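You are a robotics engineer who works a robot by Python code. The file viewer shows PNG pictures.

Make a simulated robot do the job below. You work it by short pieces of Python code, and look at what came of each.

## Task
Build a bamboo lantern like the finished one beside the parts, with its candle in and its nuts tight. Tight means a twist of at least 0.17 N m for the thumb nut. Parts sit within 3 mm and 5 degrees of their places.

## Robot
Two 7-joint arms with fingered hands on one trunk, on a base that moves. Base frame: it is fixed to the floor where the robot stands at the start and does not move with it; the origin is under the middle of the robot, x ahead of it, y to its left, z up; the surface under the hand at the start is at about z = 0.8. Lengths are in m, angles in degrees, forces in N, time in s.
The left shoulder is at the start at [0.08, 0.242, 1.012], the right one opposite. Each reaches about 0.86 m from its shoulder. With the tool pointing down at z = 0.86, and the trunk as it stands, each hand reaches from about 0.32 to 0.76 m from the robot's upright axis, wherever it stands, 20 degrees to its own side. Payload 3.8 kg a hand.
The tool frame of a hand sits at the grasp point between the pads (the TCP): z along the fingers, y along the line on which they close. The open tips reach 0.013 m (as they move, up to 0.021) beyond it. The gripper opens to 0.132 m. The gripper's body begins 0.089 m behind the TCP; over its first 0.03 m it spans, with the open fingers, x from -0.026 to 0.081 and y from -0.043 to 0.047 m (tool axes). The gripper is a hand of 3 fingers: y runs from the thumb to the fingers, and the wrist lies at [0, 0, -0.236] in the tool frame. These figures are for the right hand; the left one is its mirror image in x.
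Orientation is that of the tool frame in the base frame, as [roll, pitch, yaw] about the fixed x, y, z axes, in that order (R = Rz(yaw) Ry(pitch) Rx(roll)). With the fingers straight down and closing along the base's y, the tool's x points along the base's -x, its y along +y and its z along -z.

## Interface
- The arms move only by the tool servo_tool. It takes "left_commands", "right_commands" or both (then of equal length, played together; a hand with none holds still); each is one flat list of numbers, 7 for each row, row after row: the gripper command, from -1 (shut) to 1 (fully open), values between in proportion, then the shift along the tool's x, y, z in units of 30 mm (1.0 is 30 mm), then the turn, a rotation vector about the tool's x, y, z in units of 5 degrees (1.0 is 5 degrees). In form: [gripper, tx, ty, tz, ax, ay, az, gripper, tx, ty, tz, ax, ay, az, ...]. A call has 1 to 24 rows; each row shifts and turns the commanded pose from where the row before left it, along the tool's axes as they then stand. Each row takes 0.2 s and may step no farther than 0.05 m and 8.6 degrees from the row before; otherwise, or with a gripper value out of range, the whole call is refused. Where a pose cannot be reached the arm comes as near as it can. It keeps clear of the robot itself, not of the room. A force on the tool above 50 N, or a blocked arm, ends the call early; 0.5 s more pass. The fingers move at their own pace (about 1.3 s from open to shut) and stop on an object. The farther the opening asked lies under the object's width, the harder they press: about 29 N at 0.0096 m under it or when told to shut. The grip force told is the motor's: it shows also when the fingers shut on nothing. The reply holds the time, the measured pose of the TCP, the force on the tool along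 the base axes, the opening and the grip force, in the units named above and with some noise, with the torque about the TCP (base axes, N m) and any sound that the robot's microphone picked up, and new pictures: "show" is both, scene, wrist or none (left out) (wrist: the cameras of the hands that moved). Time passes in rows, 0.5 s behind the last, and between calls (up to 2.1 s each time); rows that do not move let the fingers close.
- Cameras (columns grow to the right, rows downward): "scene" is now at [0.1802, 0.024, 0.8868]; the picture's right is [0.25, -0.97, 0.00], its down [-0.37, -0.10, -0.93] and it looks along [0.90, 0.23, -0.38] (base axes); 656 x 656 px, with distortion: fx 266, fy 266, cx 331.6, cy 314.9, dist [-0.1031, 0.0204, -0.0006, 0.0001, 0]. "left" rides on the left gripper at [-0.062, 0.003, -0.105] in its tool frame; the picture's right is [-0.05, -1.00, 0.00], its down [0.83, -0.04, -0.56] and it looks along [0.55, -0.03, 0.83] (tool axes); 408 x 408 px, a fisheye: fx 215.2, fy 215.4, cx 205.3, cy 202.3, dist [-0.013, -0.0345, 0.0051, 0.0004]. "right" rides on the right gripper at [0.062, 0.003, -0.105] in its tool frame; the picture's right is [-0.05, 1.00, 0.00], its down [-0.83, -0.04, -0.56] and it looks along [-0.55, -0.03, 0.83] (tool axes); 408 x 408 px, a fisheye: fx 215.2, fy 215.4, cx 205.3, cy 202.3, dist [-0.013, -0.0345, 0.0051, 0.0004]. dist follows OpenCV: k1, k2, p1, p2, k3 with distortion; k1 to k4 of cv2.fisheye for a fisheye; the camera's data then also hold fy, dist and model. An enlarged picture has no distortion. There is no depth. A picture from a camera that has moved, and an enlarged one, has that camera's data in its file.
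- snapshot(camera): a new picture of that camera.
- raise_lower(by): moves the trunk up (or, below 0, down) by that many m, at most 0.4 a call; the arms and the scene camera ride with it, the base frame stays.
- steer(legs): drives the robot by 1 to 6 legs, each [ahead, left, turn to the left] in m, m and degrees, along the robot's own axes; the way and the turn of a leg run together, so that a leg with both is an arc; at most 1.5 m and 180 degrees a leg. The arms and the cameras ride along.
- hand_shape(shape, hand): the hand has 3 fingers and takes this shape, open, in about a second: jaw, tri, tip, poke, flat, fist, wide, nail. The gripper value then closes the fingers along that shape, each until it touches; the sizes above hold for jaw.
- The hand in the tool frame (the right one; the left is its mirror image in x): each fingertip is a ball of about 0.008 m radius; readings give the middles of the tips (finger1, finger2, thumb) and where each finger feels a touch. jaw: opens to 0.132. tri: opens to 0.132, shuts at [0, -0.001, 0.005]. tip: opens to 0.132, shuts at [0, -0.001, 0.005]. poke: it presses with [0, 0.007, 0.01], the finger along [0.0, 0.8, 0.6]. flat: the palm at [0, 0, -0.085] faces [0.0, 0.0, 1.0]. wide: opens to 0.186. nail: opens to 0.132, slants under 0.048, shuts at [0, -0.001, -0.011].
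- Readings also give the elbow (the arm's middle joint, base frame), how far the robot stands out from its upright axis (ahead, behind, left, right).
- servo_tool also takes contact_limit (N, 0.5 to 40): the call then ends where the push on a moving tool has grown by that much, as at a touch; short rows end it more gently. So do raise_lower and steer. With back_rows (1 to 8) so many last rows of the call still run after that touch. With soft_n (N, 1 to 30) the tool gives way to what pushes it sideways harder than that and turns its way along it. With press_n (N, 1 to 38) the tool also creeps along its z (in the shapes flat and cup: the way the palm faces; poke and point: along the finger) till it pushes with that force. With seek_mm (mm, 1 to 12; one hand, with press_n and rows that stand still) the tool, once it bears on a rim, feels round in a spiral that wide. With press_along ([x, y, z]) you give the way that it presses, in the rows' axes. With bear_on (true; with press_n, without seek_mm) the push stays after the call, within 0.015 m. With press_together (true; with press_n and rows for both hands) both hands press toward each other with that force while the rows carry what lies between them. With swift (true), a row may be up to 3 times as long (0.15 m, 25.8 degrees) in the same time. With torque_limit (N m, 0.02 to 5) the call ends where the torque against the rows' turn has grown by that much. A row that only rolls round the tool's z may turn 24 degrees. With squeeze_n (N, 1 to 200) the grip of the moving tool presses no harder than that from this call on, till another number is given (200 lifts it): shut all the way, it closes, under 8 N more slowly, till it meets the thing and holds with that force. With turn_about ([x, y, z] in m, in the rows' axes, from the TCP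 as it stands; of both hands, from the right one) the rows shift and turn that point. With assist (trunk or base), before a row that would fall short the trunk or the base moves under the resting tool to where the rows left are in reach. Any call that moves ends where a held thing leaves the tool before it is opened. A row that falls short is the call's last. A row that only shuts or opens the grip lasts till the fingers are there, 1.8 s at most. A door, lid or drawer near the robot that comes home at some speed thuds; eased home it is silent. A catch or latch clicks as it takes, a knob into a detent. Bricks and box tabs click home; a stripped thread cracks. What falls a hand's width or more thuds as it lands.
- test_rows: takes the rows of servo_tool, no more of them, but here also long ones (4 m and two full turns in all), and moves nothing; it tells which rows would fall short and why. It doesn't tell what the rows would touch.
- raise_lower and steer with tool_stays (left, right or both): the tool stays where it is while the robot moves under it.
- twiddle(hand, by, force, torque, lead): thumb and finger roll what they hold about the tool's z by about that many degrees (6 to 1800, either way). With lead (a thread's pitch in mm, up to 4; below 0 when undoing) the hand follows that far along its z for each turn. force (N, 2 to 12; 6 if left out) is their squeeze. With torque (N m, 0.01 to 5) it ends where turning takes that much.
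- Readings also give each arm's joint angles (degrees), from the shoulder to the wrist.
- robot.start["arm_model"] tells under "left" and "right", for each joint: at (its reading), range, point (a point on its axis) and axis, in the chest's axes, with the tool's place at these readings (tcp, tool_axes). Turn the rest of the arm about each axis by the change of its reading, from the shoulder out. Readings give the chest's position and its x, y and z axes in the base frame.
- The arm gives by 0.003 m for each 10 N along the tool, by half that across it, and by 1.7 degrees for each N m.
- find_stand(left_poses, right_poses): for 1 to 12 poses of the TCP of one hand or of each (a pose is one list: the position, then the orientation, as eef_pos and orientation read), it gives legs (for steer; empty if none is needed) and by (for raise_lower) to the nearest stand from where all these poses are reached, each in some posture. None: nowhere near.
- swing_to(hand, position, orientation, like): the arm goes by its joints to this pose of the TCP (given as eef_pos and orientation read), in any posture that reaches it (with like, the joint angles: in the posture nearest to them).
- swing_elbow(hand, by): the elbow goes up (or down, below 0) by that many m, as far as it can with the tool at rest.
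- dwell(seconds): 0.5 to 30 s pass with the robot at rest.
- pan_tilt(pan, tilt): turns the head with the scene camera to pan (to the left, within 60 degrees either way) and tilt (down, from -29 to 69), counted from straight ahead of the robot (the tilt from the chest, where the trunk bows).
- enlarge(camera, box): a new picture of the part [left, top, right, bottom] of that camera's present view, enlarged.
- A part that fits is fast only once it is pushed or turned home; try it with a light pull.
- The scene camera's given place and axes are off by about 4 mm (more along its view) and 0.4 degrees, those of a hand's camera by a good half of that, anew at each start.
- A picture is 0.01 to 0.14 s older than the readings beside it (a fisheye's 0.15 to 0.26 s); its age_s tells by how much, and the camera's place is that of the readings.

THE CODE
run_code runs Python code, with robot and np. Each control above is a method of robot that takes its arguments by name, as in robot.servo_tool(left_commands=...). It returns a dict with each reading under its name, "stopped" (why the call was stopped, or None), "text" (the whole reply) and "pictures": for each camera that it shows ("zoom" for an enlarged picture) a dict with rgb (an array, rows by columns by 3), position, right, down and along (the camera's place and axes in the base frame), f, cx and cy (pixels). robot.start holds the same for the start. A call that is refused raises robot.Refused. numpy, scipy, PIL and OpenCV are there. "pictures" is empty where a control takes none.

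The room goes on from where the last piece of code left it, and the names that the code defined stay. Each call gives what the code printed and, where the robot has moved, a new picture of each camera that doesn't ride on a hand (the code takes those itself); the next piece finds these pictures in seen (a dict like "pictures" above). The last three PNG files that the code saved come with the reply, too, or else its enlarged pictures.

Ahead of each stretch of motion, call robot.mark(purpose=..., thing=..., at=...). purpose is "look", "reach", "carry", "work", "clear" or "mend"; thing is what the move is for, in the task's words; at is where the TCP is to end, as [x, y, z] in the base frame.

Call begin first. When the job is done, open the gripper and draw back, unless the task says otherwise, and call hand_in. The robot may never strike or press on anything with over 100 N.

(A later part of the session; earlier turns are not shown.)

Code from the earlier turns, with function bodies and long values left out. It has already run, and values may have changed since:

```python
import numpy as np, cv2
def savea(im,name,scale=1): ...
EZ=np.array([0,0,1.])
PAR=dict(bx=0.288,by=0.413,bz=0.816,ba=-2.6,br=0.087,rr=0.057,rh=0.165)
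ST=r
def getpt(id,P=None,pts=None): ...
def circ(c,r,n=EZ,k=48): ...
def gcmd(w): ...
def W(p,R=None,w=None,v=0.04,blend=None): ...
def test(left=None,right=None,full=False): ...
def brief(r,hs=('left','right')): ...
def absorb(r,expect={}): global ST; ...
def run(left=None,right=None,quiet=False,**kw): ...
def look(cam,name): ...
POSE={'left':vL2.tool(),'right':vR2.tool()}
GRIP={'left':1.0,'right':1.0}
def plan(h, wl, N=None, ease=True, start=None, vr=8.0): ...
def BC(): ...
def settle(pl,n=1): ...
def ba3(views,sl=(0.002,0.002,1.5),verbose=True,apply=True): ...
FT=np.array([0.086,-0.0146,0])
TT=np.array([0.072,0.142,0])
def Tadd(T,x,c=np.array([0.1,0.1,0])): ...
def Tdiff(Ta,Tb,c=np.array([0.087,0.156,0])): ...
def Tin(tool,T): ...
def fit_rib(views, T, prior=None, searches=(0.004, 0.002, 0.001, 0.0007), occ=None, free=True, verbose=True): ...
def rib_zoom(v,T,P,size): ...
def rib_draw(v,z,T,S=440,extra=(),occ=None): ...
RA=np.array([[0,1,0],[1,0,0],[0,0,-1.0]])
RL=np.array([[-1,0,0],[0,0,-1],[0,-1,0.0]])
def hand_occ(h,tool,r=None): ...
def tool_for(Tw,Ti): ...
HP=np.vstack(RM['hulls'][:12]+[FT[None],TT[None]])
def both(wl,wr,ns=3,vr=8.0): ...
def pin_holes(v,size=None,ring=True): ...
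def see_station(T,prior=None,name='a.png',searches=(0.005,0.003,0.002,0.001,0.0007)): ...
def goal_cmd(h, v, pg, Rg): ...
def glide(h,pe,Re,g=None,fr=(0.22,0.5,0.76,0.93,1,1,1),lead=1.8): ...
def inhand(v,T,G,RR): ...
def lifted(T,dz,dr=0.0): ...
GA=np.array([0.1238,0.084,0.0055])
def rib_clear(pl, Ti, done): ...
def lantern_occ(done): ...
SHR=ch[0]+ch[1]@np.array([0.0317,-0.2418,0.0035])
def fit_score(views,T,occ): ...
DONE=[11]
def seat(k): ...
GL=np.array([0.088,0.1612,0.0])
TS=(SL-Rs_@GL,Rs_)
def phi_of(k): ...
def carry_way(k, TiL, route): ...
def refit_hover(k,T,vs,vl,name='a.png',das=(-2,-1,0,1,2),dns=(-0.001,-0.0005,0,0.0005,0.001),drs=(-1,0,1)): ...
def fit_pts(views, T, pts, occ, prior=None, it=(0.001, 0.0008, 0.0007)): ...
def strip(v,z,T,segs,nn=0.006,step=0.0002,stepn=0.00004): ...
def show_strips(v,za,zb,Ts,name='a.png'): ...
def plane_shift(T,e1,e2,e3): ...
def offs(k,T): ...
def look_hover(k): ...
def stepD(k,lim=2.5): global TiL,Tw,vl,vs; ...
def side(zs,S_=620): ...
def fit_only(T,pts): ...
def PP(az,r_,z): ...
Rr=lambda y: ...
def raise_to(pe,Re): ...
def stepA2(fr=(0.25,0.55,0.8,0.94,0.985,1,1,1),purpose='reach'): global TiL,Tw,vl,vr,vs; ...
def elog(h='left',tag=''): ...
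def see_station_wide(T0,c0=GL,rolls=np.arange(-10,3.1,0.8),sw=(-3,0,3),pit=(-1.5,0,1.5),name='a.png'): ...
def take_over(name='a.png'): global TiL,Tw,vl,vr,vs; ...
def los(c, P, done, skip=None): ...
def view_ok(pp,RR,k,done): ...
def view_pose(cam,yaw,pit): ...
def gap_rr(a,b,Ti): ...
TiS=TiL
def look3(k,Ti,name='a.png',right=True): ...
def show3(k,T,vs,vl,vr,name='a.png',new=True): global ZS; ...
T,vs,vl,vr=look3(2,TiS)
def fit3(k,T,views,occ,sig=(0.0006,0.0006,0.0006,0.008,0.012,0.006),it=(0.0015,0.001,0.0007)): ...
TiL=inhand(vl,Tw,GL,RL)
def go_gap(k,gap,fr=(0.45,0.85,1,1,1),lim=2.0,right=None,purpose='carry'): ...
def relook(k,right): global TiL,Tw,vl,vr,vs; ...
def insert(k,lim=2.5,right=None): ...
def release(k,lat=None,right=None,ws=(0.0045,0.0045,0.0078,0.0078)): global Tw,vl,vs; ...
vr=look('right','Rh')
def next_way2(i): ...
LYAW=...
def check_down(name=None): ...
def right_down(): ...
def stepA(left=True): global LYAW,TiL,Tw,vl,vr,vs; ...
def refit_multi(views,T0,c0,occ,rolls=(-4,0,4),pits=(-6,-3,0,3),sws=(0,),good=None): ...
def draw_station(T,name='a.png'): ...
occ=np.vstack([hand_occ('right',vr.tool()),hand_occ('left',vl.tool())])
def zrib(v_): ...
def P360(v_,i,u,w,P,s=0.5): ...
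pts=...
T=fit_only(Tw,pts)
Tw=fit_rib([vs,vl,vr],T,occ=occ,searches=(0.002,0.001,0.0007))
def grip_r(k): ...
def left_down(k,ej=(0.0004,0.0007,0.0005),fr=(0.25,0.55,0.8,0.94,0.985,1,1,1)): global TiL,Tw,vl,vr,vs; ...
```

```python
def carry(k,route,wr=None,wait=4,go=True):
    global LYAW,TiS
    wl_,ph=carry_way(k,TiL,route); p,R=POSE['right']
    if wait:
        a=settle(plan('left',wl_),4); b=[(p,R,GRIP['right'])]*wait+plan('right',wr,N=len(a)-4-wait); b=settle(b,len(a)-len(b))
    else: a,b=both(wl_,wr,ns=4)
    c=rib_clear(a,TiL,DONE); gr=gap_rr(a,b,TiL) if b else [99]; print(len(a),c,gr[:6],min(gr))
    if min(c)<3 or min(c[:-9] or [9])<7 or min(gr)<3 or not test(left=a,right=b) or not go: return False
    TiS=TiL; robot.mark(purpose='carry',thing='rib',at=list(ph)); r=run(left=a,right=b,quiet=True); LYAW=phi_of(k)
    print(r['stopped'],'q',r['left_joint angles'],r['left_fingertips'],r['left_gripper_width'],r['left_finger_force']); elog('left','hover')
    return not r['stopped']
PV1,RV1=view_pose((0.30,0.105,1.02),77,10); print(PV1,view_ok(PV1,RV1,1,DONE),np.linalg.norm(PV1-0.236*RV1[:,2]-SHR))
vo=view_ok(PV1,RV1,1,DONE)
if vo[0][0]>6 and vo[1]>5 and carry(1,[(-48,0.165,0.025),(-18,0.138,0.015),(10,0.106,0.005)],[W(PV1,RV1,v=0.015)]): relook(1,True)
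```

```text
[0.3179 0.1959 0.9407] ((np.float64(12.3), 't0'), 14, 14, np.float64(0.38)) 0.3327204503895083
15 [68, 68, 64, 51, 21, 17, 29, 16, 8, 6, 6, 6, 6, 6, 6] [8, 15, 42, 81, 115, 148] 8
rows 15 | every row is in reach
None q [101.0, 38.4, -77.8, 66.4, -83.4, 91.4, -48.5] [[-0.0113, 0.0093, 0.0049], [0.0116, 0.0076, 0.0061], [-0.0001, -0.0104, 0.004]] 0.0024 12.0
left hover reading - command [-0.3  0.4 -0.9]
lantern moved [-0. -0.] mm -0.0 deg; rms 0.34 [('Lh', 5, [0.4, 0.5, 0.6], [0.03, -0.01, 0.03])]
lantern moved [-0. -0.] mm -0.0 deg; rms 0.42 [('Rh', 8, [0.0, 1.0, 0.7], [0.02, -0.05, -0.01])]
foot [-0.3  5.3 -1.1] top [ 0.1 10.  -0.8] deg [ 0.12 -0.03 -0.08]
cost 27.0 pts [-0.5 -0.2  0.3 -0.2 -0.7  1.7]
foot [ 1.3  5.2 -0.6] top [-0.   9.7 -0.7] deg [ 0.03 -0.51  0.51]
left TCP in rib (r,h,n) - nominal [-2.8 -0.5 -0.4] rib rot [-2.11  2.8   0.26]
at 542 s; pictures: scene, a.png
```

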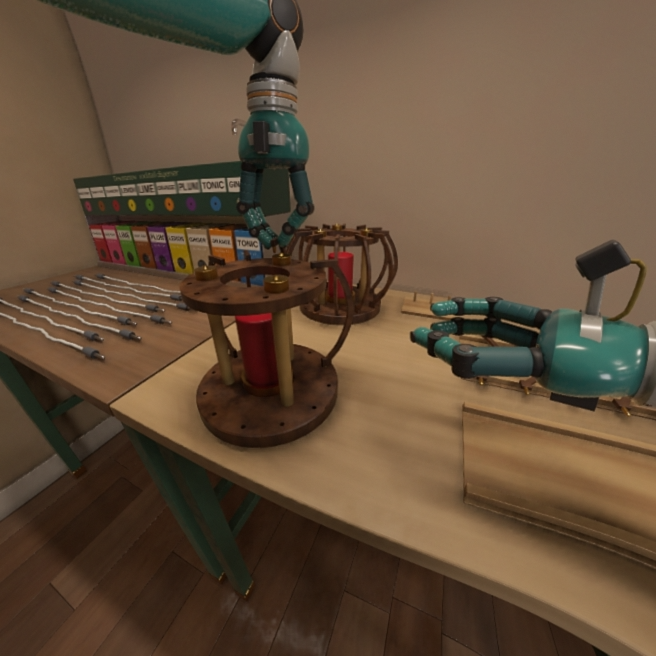

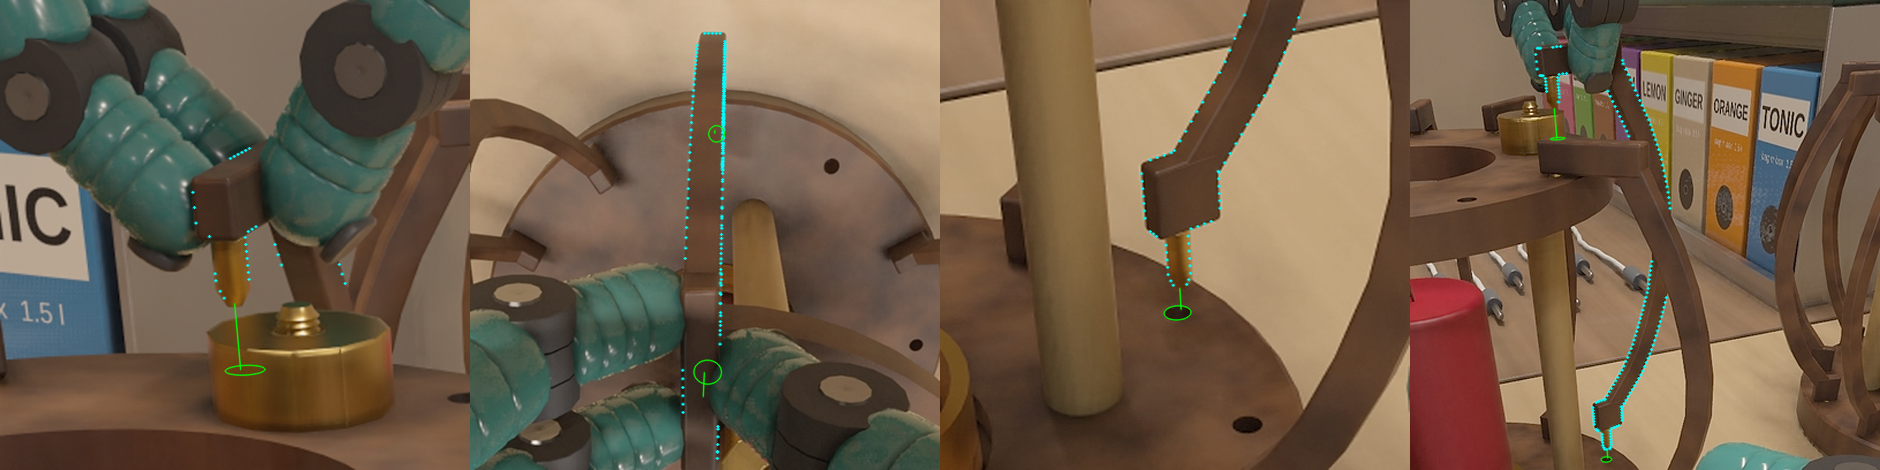

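```python
def lat_err(k):
    f=Tw[0]+Tw[1]@FT-getpt(('B',k)); t=Tw[0]+Tw[1]@TT-getpt(('G',k,'1')); m=0.6*f+0.4*t
    return np.linalg.norm(f[:2]),np.linalg.norm(t[:2]),np.linalg.norm((f-t)[:2]),f[2]
go_gap(1,0.0015); relook(1,True); e=lat_err(1); print(np.round(e,4))
if max(e[:2])<0.0018 and e[2]<0.0012 and e[3]>0.0002: insert(1); relook(1,True)
```

```text
None [0.7, 0.0, -0.1] [[-0.0113, 0.0093, 0.0049], [0.0116, 0.0076, 0.0061], [-0.0001, -0.0104, 0.004]] 0.0024 12.2
left gap reading - command [0.6 1.4 0.7]
lantern moved [-0. -0.] mm -0.0 deg; rms 0.44 [('Lh', 5, [0.7, 0.2, 0.3], [0.06, -0.0, 0.05])]
lantern moved [-0. -0.] mm -0.0 deg; rms 0.45 [('Rh', 6, [0.2, 1.0, 0.8], [0.03, -0.06, -0.01])]
foot [1.6 3.1 0.4] top [1.6 7.8 0.5] deg [ 0.03 -0.06  0.04]
cost 22.9 pts [-0.  -0.2 -0.2 -0.1 -0.2  0. ]
foot [1.6 3.  0.5] top [1.6 7.7 0.4] deg [-0.02 -0.2   0.05]
left TCP in rib (r,h,n) - nominal [-2.8 -0.4 -0.3] rib rot [-2.15  2.66  0.27]
[0.0017 0.0017 0.0001 0.003 ]
in 0.0115 stopped in row 6 (left hand): the force on the tool changed by as much as was asked; the commanded pose now lies on the row's line, as far along as the tool got [-0.1, 0.0, 1.1] [[-0.0113, 0.0067, 0.0041], [0.0124, 0.0056, 0.0039], [0.0001, -0.0061, 0.0019]] [[-0.0121, 0.0039, 0.0025], [0.0111, 0.0027, 0.0035], [-0.0007, -0.0029, 0.003]] 0.0014 12.0
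left in reading - command [ 0.6  0.5 -0.3]
lantern moved [-0. -0.] mm -0.0 deg; rms 0.28 [('Lh', 5, [0.2, 0.2, 0.2], [0.04, -0.0, 0.03])]
lantern moved [-0. -0.] mm 0.0 deg; rms 0.29 [('Rh', 11, [0.0, 0.9, 0.4], [0.01, -0.04, -0.02])]
foot [-0.6 -1.9  0.2] top [-0.5  2.8  0.1] deg [-0.04 -0.14  0.02]
cost 77.3 pts [ 1.7 -1.  -0.4 -2.1 -3.   2. ]
foot [ 2.5 -2.4  2.8] top [ 0.7  2.  -0.4] deg [-0.99 -2.17  0.72]
left TCP in rib (r,h,n) - nominal [-3.7  0.2  0.1] rib rot [-3.08  0.64  1.03]
at 545 s; pictures: scene, a.png
```

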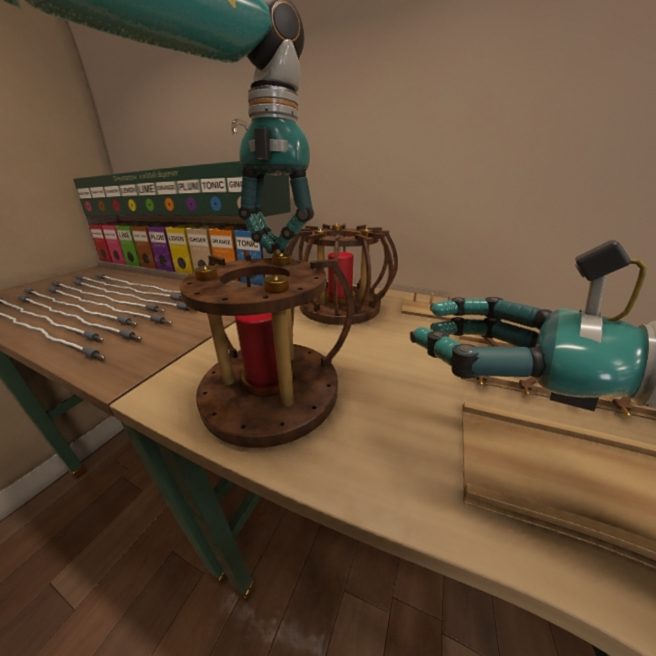

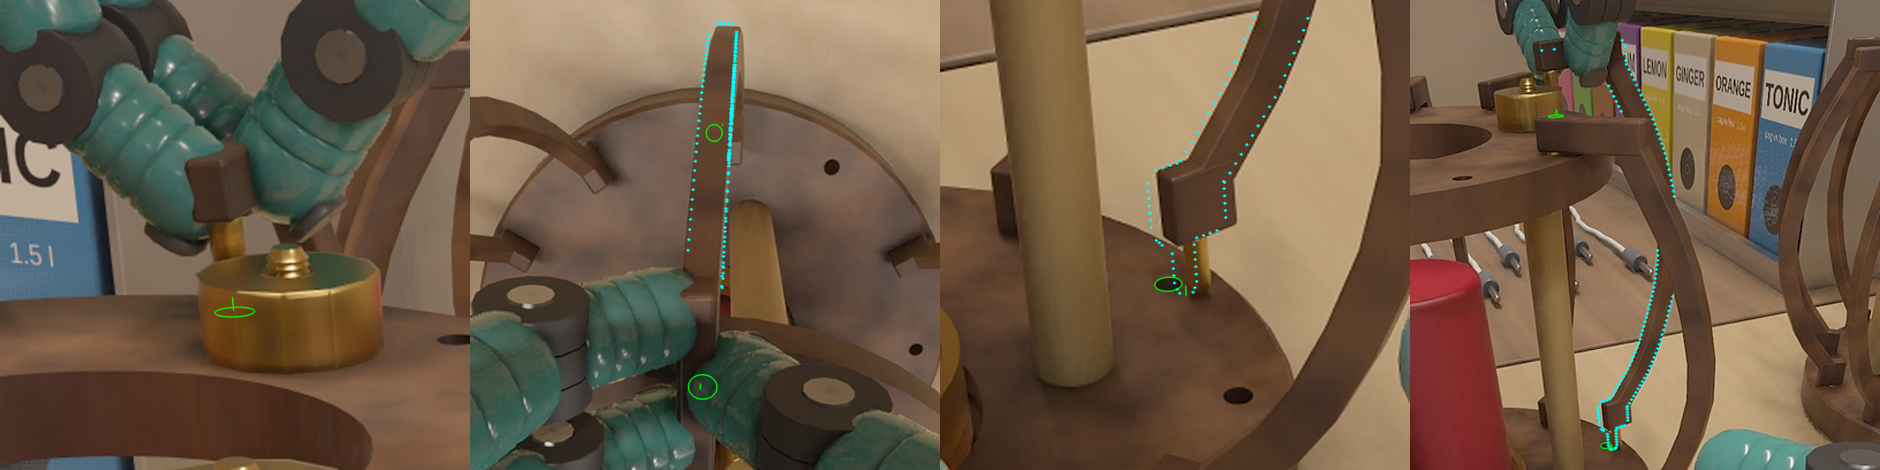

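```python
def P470(j,u,w,P,s=0.3): return (ZS[j][0],ZS[j][1],(u*620/470,w*620/470),P,(s,s))
pts=[P470(2,257,294,FT),P470(0,203,158,(0.0678,0.1604,0),0.5),P470(0,207,221,(0.0678,0.1524,0),0.5),P470(1,257,26,(0.1284,0.08,0),0.5),P470(1,232,293,(0.1028,0.1604,0),0.5)]
T=fit_only(Tw,pts); occ=show3(1,T,vs,vl,vr,name=None,new=False); Tw=fit3(1,T,[vs,vl,vr],occ,sig=(0.001,0.001,0.001,0.02,0.03,0.02)); TiL=inhand(vl,Tw,GL,RL); show3(1,Tw,vs,vl,vr,new=False)
pt,Rt=vl.tool()
for tip in ST['left_fingertips']: print('tip in rib',(Tw[1].T@(pt+Rt@np.array(tip)-Tw[0])*1000).round(1))
```

```text
[-0.1 -0.5 -0.2  1.2  1.  -0.6  0.8  0.5 -1.1 -0.2]
cost 35.6 pts [-0.5  0.3 -0.3 -0.2  0.3  0.1]
foot [2.8 0.1 7.2] top [-0.3  4.3 -0.3] deg [-2.65 -1.12  1.21]
left TCP in rib (r,h,n) - nominal [-2.6 -2.2  0.7] rib rot [-4.73  1.69  1.55]
tip in rib [ 96.8 155.1  -6. ]
tip in rib [ 73.1 155.9  -5.6]
tip in rib [ 85.1 156.6   6.6]
at 545 s; pictures: a.png
```

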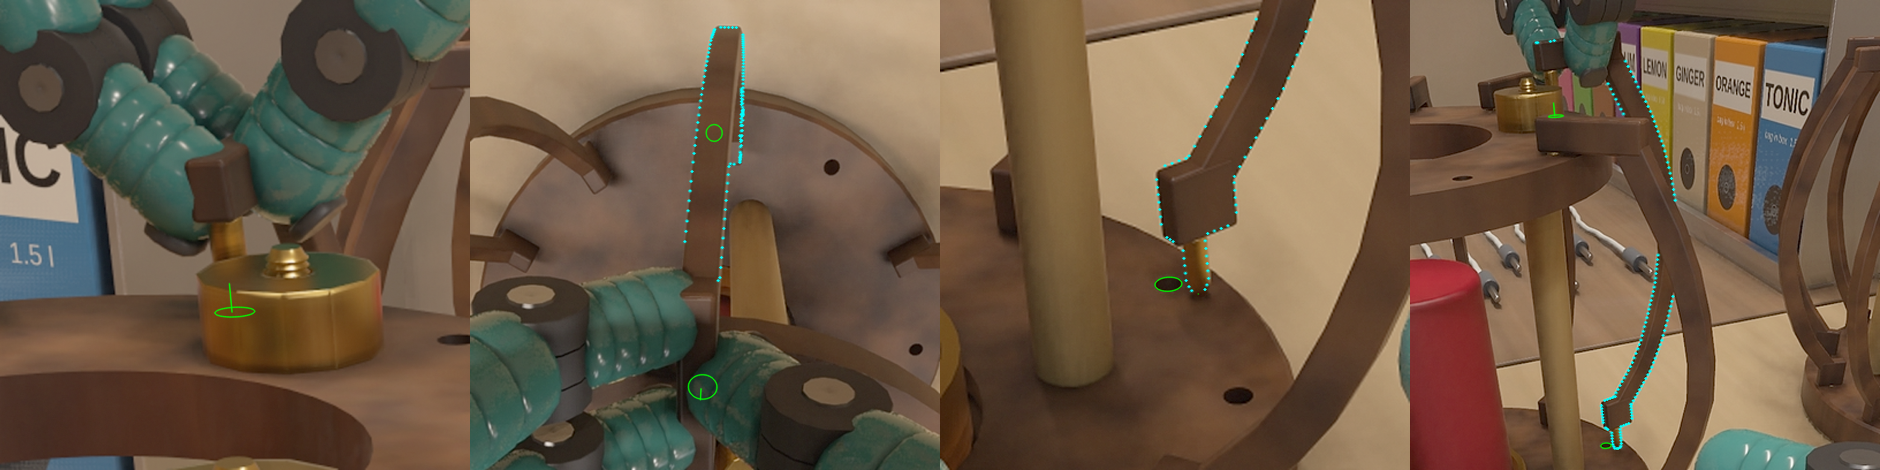

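```python
p,R=POSE['left']; g=GRIP['left']; robot.mark(purpose='mend',thing='rib',at=list(p+0.0032*EZ))
r=run(left=[(p+d*EZ,R,g) for d in (0.0015,0.003,0.0032,0.0032,0.0032)],quiet=True); print(r['stopped'],r['left_ft_force'],r['left_fingertips'],r.get('left_touch'),r['left_gripper_width'],r['left_finger_force']); elog('left','lift')
def relook(k,right,wide=False):
    global Tw,vs,vl,vr,TiL
    T,vs,vl,vr=look3(k,TiL,right=right); occ=show3(k,T,vs,vl,vr,name=None); views=[v_ for v_ in (vs,vl,vr) if v_ is not None]
    if wide:
        mk=lambda a_,b_,c_: Tadd(T,np.r_[0,0,0,np.radians([a_,b_,c_])],c=GL)
        c=[(fit_score(views,mk(a_,0,c_),occ),a_,0,c_) for a_ in np.arange(-3,3.1,0.5) for c_ in np.arange(-1.5,1.6,0.5)]; print(np.round(sorted(c)[-3:],1).tolist()); T=mk(*max(c)[1:])
    Tw=fit3(k,T,views,occ,**({'sig':(0.001,0.001,0.001,0.015,0.03,0.015)} if wide else {})); TiL=inhand(vl,Tw,GL,RL); show3(k,Tw,vs,vl,vr,new=False); print('score',round(fit_score(views,Tw,occ)))
relook(1,True,wide=True)
```

```text
None [0.0, 0.1, 0.0] [[-0.0113, 0.0067, 0.0041], [0.0125, 0.005, 0.0041], [0.0001, -0.0061, 0.0019]] [[-0.0122, 0.0038, 0.0035], [0.0107, 0.0027, 0.004], [0.0007, -0.0026, 0.0028]] 0.0014 11.9
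left lift reading - command [-0.2  0.6  0.4]
lantern moved [-0.  0.] mm -0.0 deg; rms 0.29 [('Lh', 5, [0.8, -0.0, 0.0], [0.0, -0.02, 0.02])]
lantern moved [-0. -0.] mm -0.0 deg; rms 0.52 [('Rh', 5, [0.2, 1.1, 0.8], [0.04, -0.05, 0.02])]
foot [3.8 3.6 7.2] top [ 0.5  7.7 -0.5] deg [-2.68 -1.15  1.27]
[[111.6, -1.5, 0.0, -0.5], [128.7, -1.5, 0.0, -1.0], [141.9, -1.0, 0.0, -0.5]]
cost 36.3 pts [ 0.  -0.5  0.3 -0.1  0.7 -0.2]
foot [ 1.7  3.3 10.9] top [0.3 7.5 0.6] deg [-3.8  -0.03  0.55]
left TCP in rib (r,h,n) - nominal [-2.6 -1.8  0.3] rib rot [-5.88  2.8   0.84]
score 170
at 546 s; pictures: scene, a.png
```

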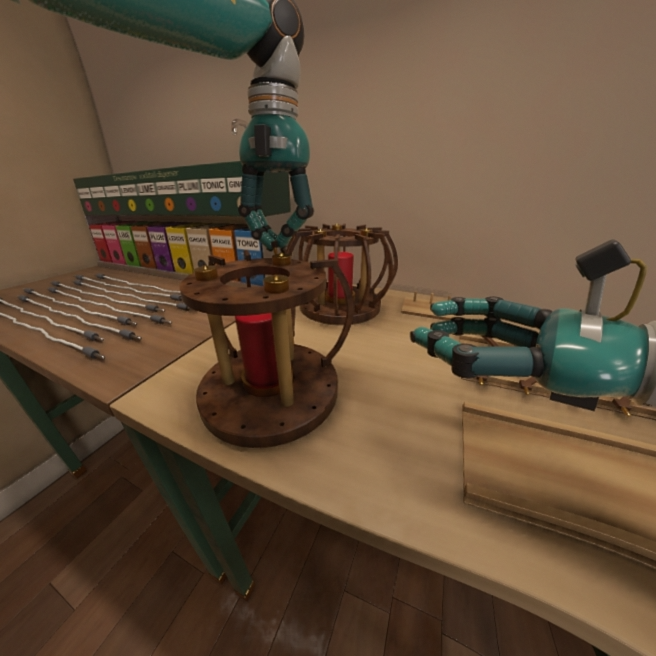

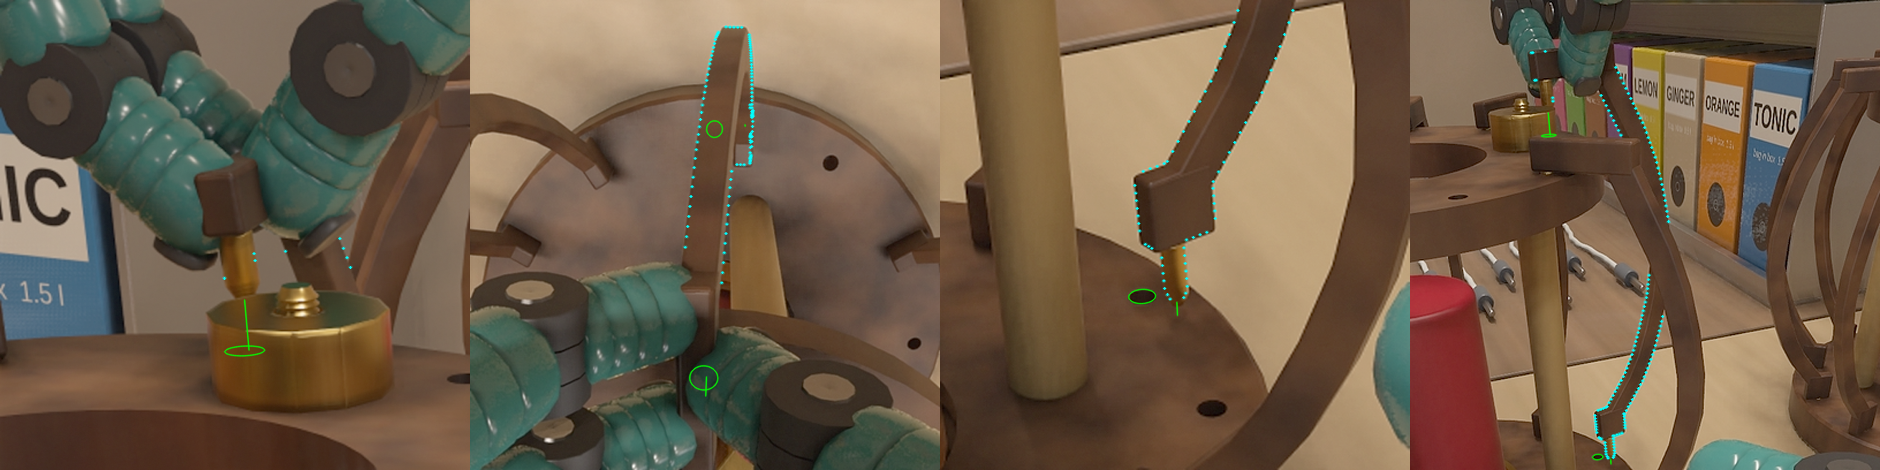

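```python
go_gap(1,0.0022,fr=(0.2,0.4,0.7,1,1,1,1),purpose='mend'); relook(1,True,wide=True); print(np.round(lat_err(1),4))
```

```text
None [-0.1, 0.4, -0.5] [[-0.0113, 0.0067, 0.0041], [0.0128, 0.0061, 0.0053], [0.0001, -0.0061, 0.0019]] 0.0015 11.6
left gap reading - command [-0.2  1.3 -0.3]
lantern moved [-0.  0.] mm -0.0 deg; rms 0.27 [('Lh', 5, [0.2, -0.3, 0.4], [0.01, -0.01, 0.01])]
lantern moved [-0. -0.] mm -0.0 deg; rms 0.51 [('Rh', 5, [0.2, 1.1, 0.8], [0.05, -0.04, 0.02])]
foot [-0.9  1.9  0.4] top [-0.7  6.6  0.2] deg [-0.07 -0.02 -0.04]
[[139.5, -0.5, 0.0, -0.5], [143.5, -0.5, 0.0, 0.0], [150.0, 0.0, 0.0, 0.0]]
cost 35.6 pts [ 0.1 -0.1 -0.1 -0.2 -0.2 -0. ]
foot [-0.9  1.8  0.8] top [-0.6  6.5  0. ] deg [-0.25 -0.44 -0.08]
left TCP in rib (r,h,n) - nominal [-2.6 -1.7  0.4] rib rot [-6.05  2.37  0.82]
score 158
[0.0012 0.0006 0.0009 0.0018]
at 548 s; pictures: scene, a.png
```

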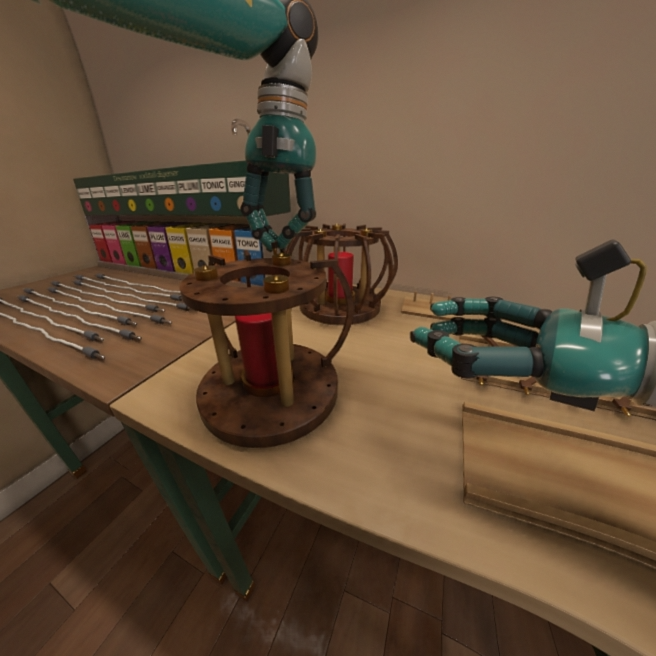

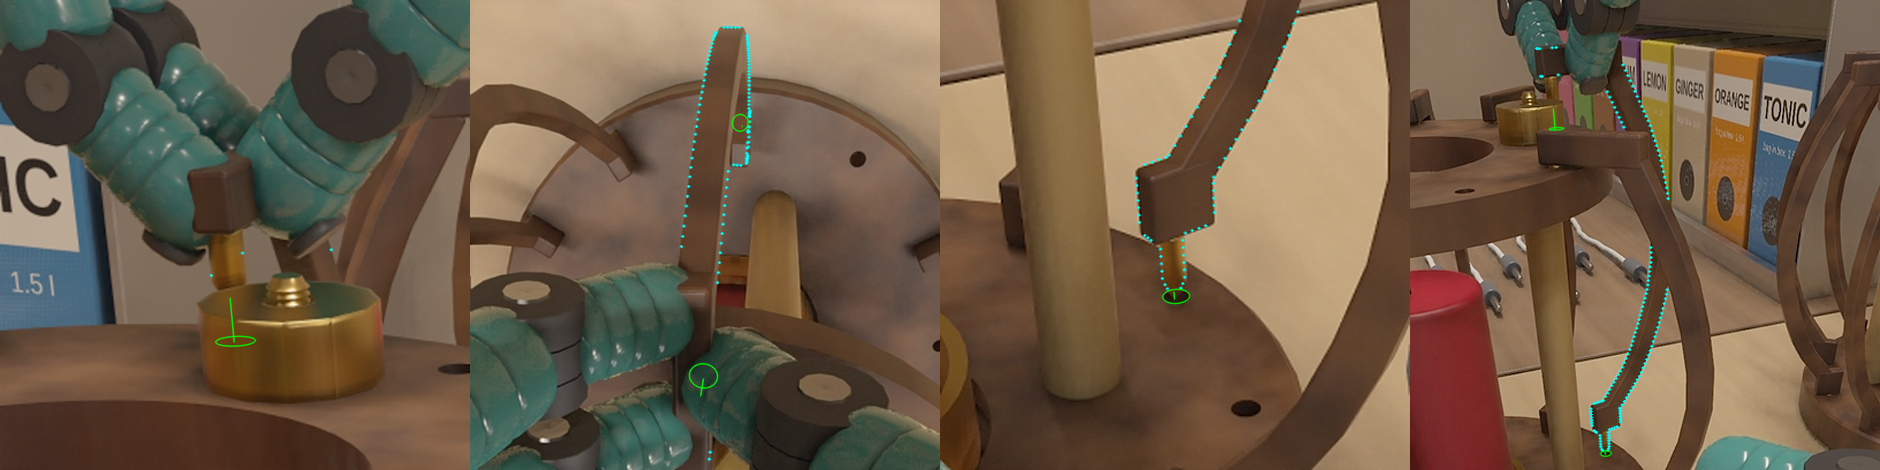

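```python
def nudge_gap(k,gap,gain=0.75,purpose='carry'):
    f=Tw[0]+Tw[1]@FT-getpt(('B',k)); t=Tw[0]+Tw[1]@TT-getpt(('G',k,'1')); p,R=POSE['left']; g=GRIP['left']
    lat=-(0.8*f+0.2*t)*[1,1,0]*gain; D=max(0,f[2]-gap)
    a=[(p+lat-d*D*EZ,R,g) for d in (0.3,0.8,1,1)]
    robot.mark(purpose=purpose,thing='rib',at=list(tool_for(seat(k),TiL)[0]))
    r=run(left=a,contact_limit=1.5,quiet=True); print(r['stopped'],r['left_ft_force'],r['left_fingertips']); elog('left','gap2')
nudge_gap(1,0.0008,purpose='mend'); relook(1,True); print(np.round(lat_err(1),4))
```

```text
None [0.6, -0.2, 0.2] [[-0.0117, 0.0068, 0.0043], [0.0128, 0.0061, 0.0053], [0.0001, -0.0061, 0.0019]]
left gap2 reading - command [-0.1 -0.1 -1.4]
lantern moved [-0. -0.] mm -0.0 deg; rms 0.48 [('Lh', 5, [1.0, 0.7, 0.5], [-0.0, -0.04, 0.01])]
lantern moved [-0. -0.] mm -0.0 deg; rms 0.48 [('Rh', 4, [0.3, 1.0, 0.9], [0.04, -0.03, 0.01])]
foot [-0.   0.7 -0.5] top [ 0.4  5.4 -1.2] deg [-0.23 -0.45 -0.11]
cost 46.7 pts [ 1.3 -1.4  0.1 -1.9 -2.  -0.7]
foot [-0.1 -0.   2.1] top [ 1.   4.7 -1.3] deg [-1.09 -1.84 -0.36]
left TCP in rib (r,h,n) - nominal [-3.4 -0.9  0.4] rib rot [-6.9   0.96  0.66]
score 135
[ 0.0021  0.0017  0.0036 -0.    ]
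at 549 s; pictures: scene, a.png
```

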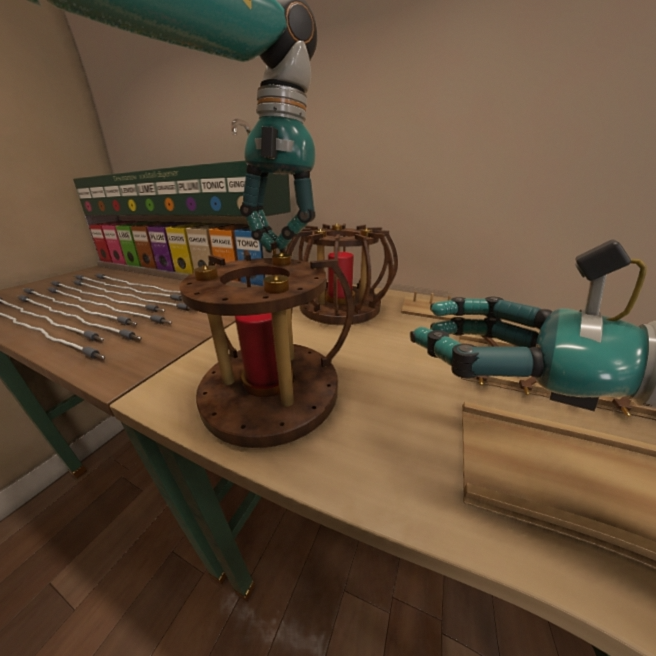

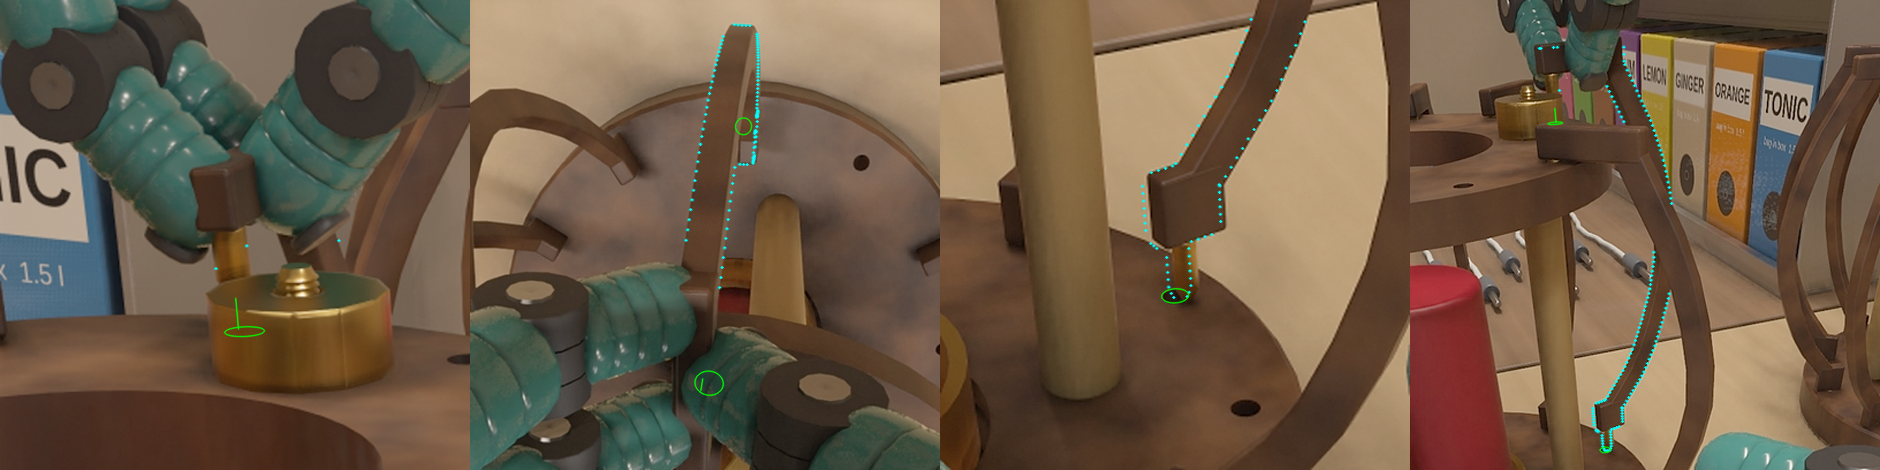

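```python
pts=[P470(2,246,300,FT),P470(1,272,25,(0.1284,0.08,0),0.5),P470(0,209,178,(0.0678,0.1604,0),0.5),P470(0,213,229,(0.0678,0.1524,0),0.5)]
occ=show3(1,Tw,vs,vl,vr,name=None,new=False)
T=fit_pts([vs,vl,vr],Tw,pts[:1],occ,prior=(Tw,(0.001,0.001,0.001,0.02,0.03,0.02)),it=(0.0015,0.001,0.0007)); offs(1,T); inhand(vl,T,GL,RL)
ims=[rib_draw(vr,ZS[2][1],T,470),rib_draw(vl,ZS[1][1],T,470)]; print([z['age_s'] for v_,z in ZS],vl.r['clock'],vr.r['clock'],vs.r['clock'])
r=robot.dwell(seconds=0.6); print(r['clock'],r['left_ft_force'],r['left_fingertips'],r.get('left_touch'),r['left_eef_pos'])
vr2=look('right','Rh2'); vr2.d=vr.d.copy(); vl2=look('left','Lh2'); vl2.d=vl.d.copy()
ims+=[rib_draw(vr2,rib_zoom(vr2,T,(0.088,-0.003,0),30),T,470,extra=[circ(getpt(('B',1)),0.00285)]),rib_draw(vl2,rib_zoom(vl2,T,(0.10,0.14,0),120),T,470)]
savea(np.hstack(ims),'a.png',1)
```

```text
cost 40.4 pts [-0.3 -2.2 -0.7  0.5  0.1 -0.1  0.2  0.6]
foot [1.1 0.4 2.6] top [ 0.5  5.  -1.1] deg [-1.19 -1.57  0.28]
left TCP in rib (r,h,n) - nominal [-2.7 -1.3  0.3] rib rot [-6.99  1.26  1.3 ]
[0.032, 0.198, 0.238, 0.238] 548.9 548.9 548.9
549.5 [-0.8, 0.5, 0.8] [[-0.0117, 0.0068, 0.0043], [0.0117, 0.0053, 0.0054], [-0.0003, -0.0051, 0.0024]] [[-0.0116, 0.0027, 0.0025], [0.0109, 0.0031, 0.0045], [-0.0002, -0.0025, 0.003]] [0.3633, 0.4254, 0.9962]
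at 550 s; pictures: scene, a.png
```

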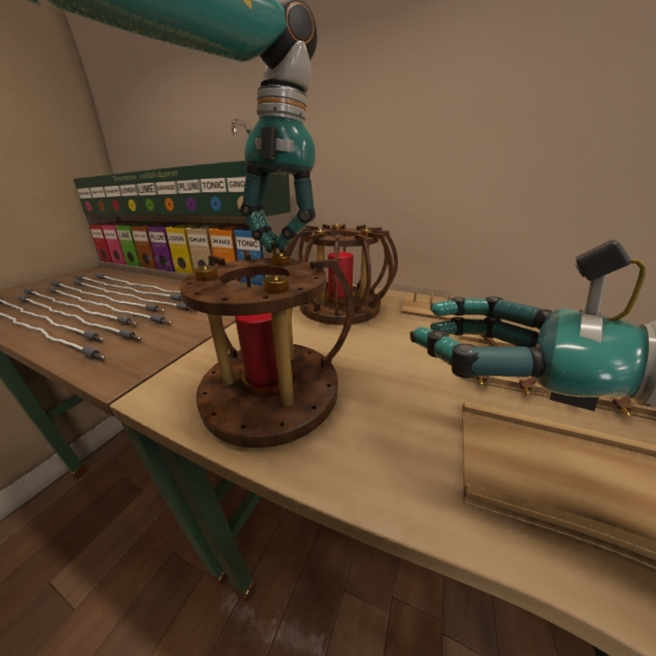

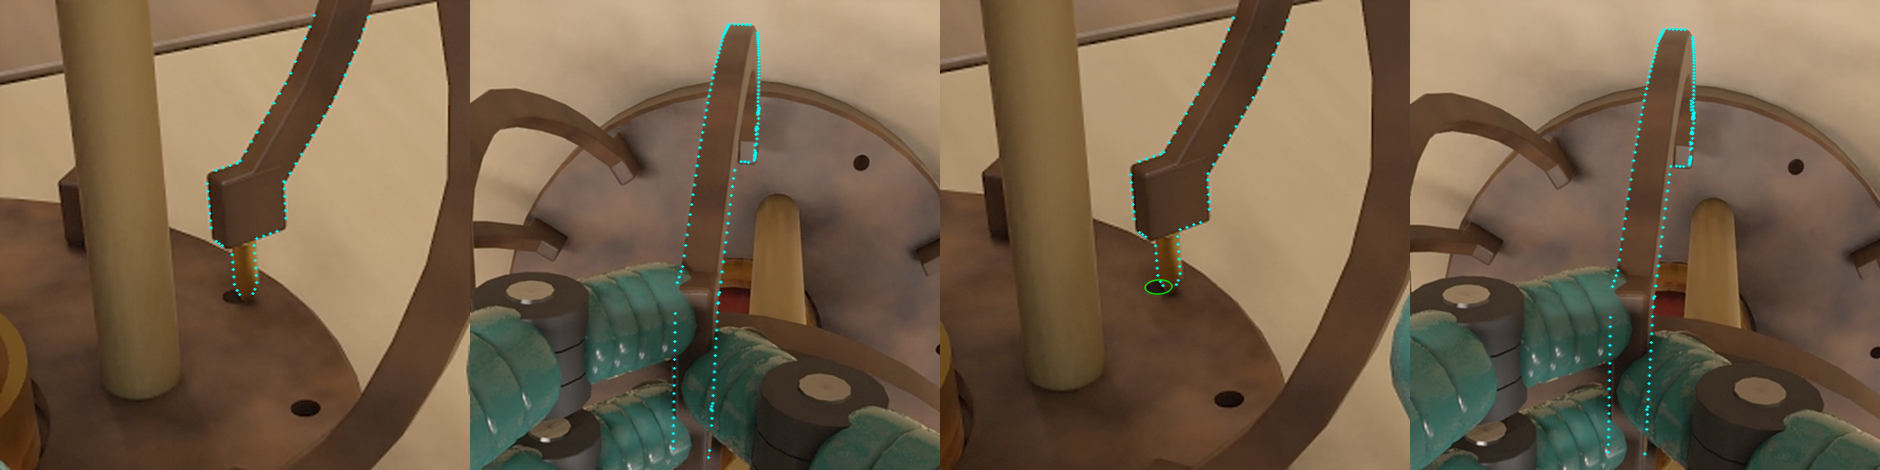

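```python
absorb(r,{}) if False else None
TiL=Tin(vl.tool(),T); p,R=POSE['left']; g=GRIP['left']; robot.mark(purpose='mend',thing='rib',at=list(p+0.005*EZ))
r=run(left=[(p+d*EZ,R,g) for d in (0.003,0.005,0.005)]+[(p+0.005*EZ,R,gcmd(0.0043))]*3,quiet=True); print(r['stopped'],r['left_ft_force'],r['left_fingertips'],r.get('left_touch'),r['left_gripper_width'],r['left_finger_force']); elog('left','lift')
T,vs,vl,vr=look3(1,TiL); occ=show3(1,T,vs,vl,vr)
```

```text
None [0.7, 0.6, 0.3] [[-0.0118, 0.0088, 0.0042], [0.012, 0.0098, 0.0049], [0.0003, -0.0102, 0.003]] None 0.0054 0.1
left lift reading - command [-0.5  0.3 -0.8]
lantern moved [-0. -0.] mm -0.0 deg; rms 0.40 [('Lh', 6, [0.6, 0.3, 0.9], [0.02, -0.02, 0.01])]
lantern moved [-0. -0.] mm -0.0 deg; rms 0.46 [('Rh', 5, [0.3, 1.0, 0.8], [0.04, -0.03, 0.02])]
foot [1.  6.3 2.7] top [ 0.3 10.9 -1. ] deg [-1.21 -1.59  0.31]
at 551 s; pictures: scene, a.png
```

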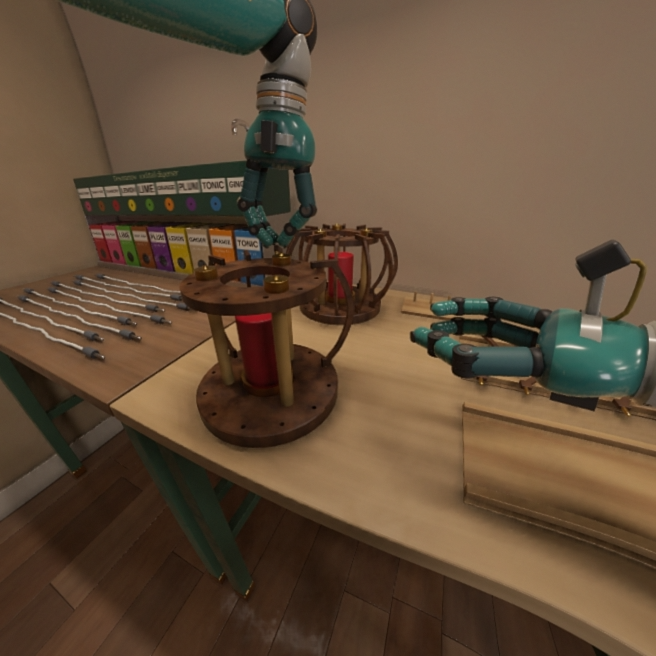

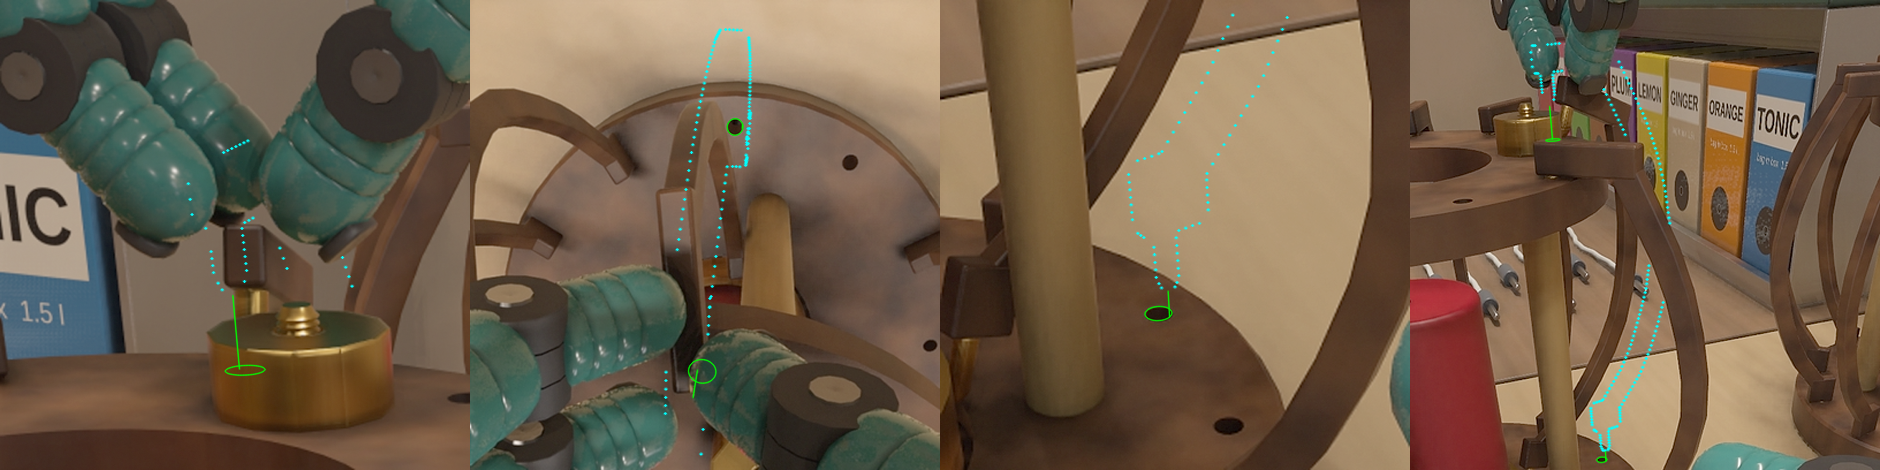

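```python
vs,vl=look_hover(1); vr=look('right','Rh'); pin_holes(vr,60); ba3([vr],sl=(1e-6,1e-6,1e-4),apply=False); S=seat(1); Q=lambda r_,h,n=0: S[0]+S[1]@np.array([r_,h,n])
print(vl.r['clock'],vl.r['left_fingertips'])
ZS=[(vs,vs.zoom(Q(0.09,0.16),50)),(vl,vl.zoom(Q(0.09,0.12),140)),(vr,vr.zoom(Q(0.06,0.01),60)),(vr,vr.zoom(Q(0.095,0.155),50)),(vs,vs.zoom(Q(0.06,0.03),80))]
for v_,z in ZS: z['rib']=True
savea(side([z for v_,z in ZS[:3]]),'a.png',1); savea(side([z for v_,z in ZS[3:]]),'b.png',1)
```

```text
lantern moved [-0. -0.] mm -0.0 deg; rms 0.40 [('Lh', 6, [0.7, 0.3, 0.9], [0.02, -0.02, 0.01])]
lantern moved [-0. -0.] mm -0.0 deg; rms 0.51 [('Rh', 5, [0.2, 1.2, 0.8], [0.04, -0.04, 0.02])]
551.4 [[-0.0118, 0.0088, 0.0042], [0.012, 0.0098, 0.0049], [0.0003, -0.0102, 0.003]]
at 551 s; pictures: a.png, b.png
```

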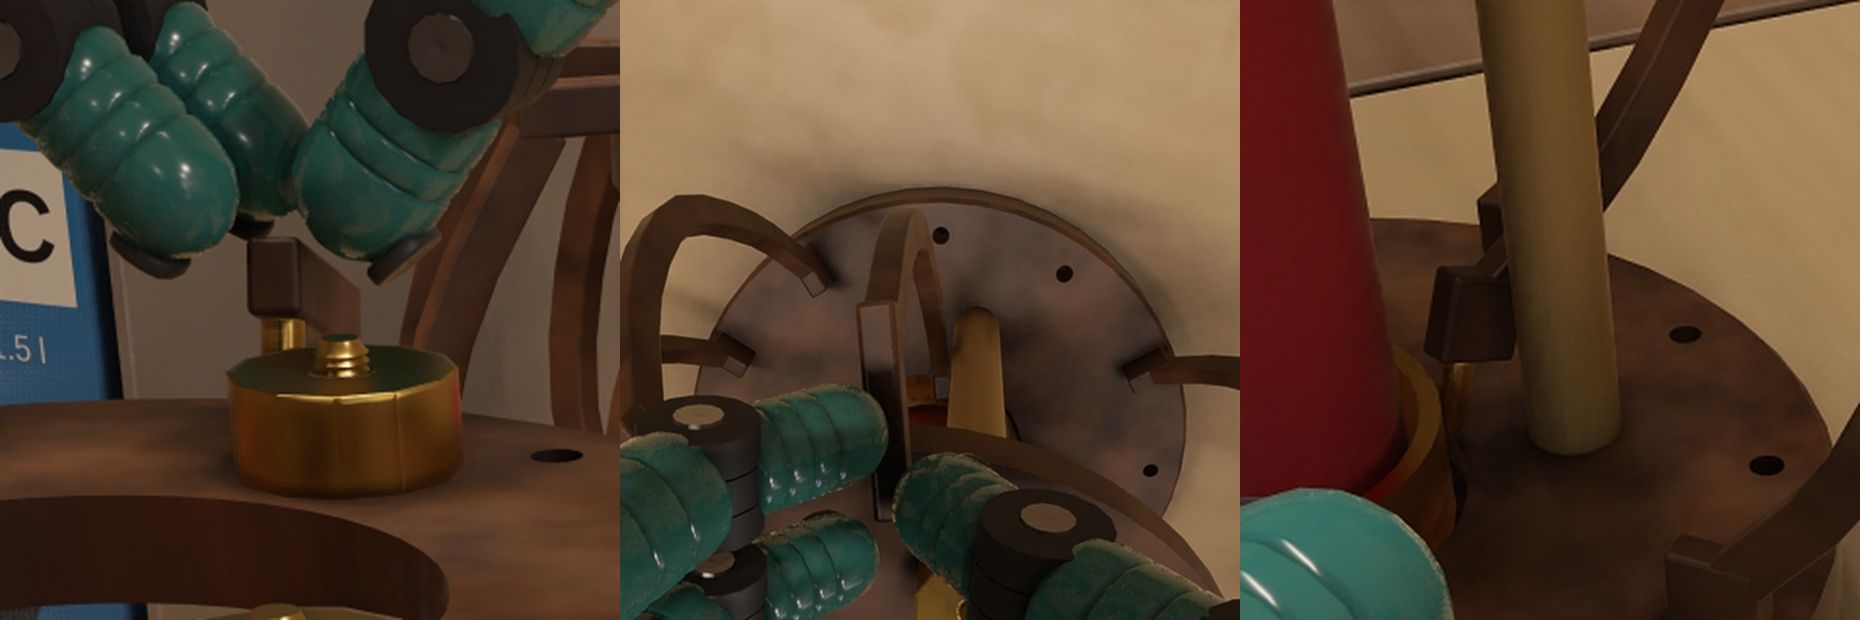

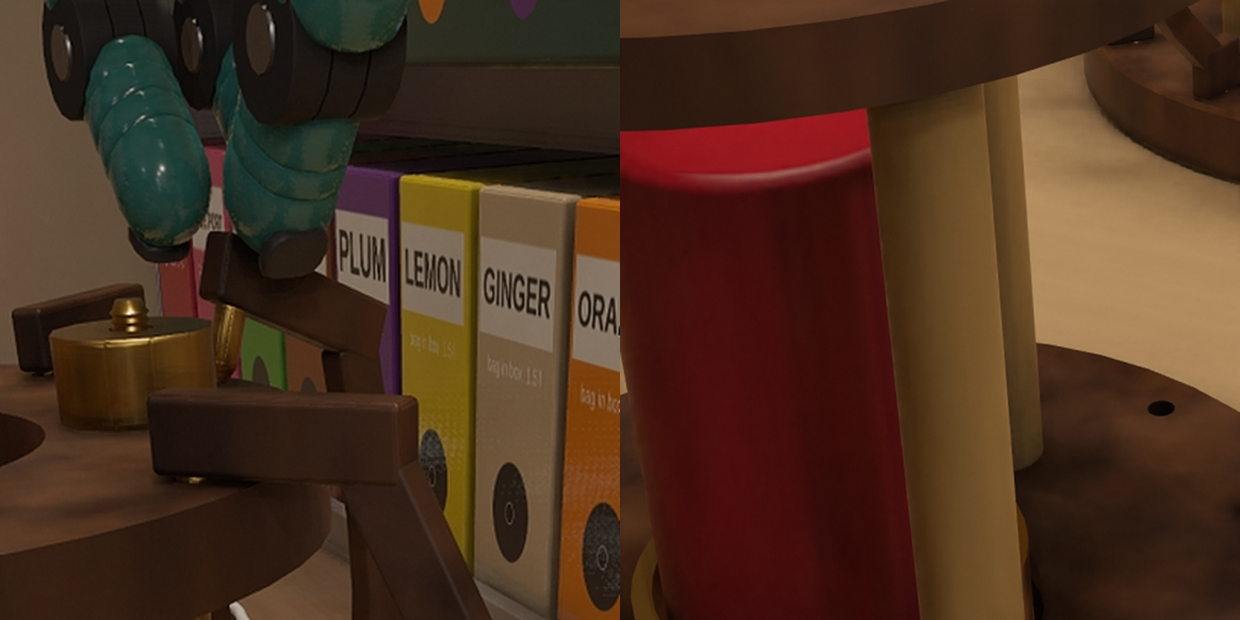

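```python
def P620(j,u,w,P,s=0.3): return (ZS[j][0],ZS[j][1],(u,w),P,(s,s))
pts=[P620(0,274,239,(0.0678,0.1604,0)),P620(0,274,315,(0.0678,0.1524,0)),P620(1,257,303,(0.1028,0.1604,0)),P620(1,264,521,(0.0678,0.1604,0)),P620(1,288,208,(0.1284,0.08,0),1.0),P620(2,203,361,(0.0806,-0.0002,0.003),0.5),P620(3,222,385,TT,0.5)]
T0=Tadd(lifted(S,0.010),np.r_[0,0,0,0,0,np.radians(-18)],c=TT); T=fit_only(T0,pts)
occ=np.vstack([hand_occ('left',vl.tool()),lantern_occ(DONE),hand_occ('right',vr.tool())])
Tw=fit_pts([vs,vl,vr],T,pts[:4],occ); f,t=offs(1,Tw); TiF=inhand(vl,Tw,GL,RL)
for nm,P in (('foot',FT),('top',TT)):
    X=Tw[0]+Tw[1]@P; print(nm,'radius',np.hypot(*(X-BC())[:2]).round(4),'az',np.degrees(np.arctan2(*(X-BC())[1::-1])).round(1),'h',(X[2]-PAR['bz']).round(4))
X=Tw[0]+HP@Tw[1].T; print('gap to tube',(np.hypot(*(X[X[:,2]<0.96][:,:2]-getpt(('RT',0))[:2]).T)).min())
pt,Rt=vl.tool()
for tip in ST['left_fingertips']: print('tip in rib',(Tw[1].T@(pt+Rt@np.array(tip)-Tw[0])*1000).round(1))
savea(np.hstack([rib_draw(a_,b_,Tw,470,occ=occ) for a_,b_ in ZS[:4]]),'a.png',1)
```

```text
[-1.3  1.2 -1.4 -0.8 -0.4 -0.3  3.4 -1.6  0.9  1.   0.5 -0.7 -1.8 -1.2]
cost 71.6 pts [-0.6  0.3 -0.4 -1.7 -1.2 -0.5  3.9 -1.7]
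foot [-51.1   0.9   4. ] top [ 4.7  0.5 -0.7] deg [ -1.1    6.71 -20.59]
left TCP in rib (r,h,n) - nominal [-17.7  10.4   1. ] rib rot [ -7.4    8.46 -20.02]
foot radius 0.0351 az 13.3 h 0.0011
top radius 0.0771 az 20.7 h 0.1525
gap to tube 0.009706592449042133
tip in rib [ 83.8 172.9  -6.1]
tip in rib [ 62.  164.5 -11.1]
tip in rib [ 69.8 167.2  10.7]
at 551 s; pictures: a.png
```

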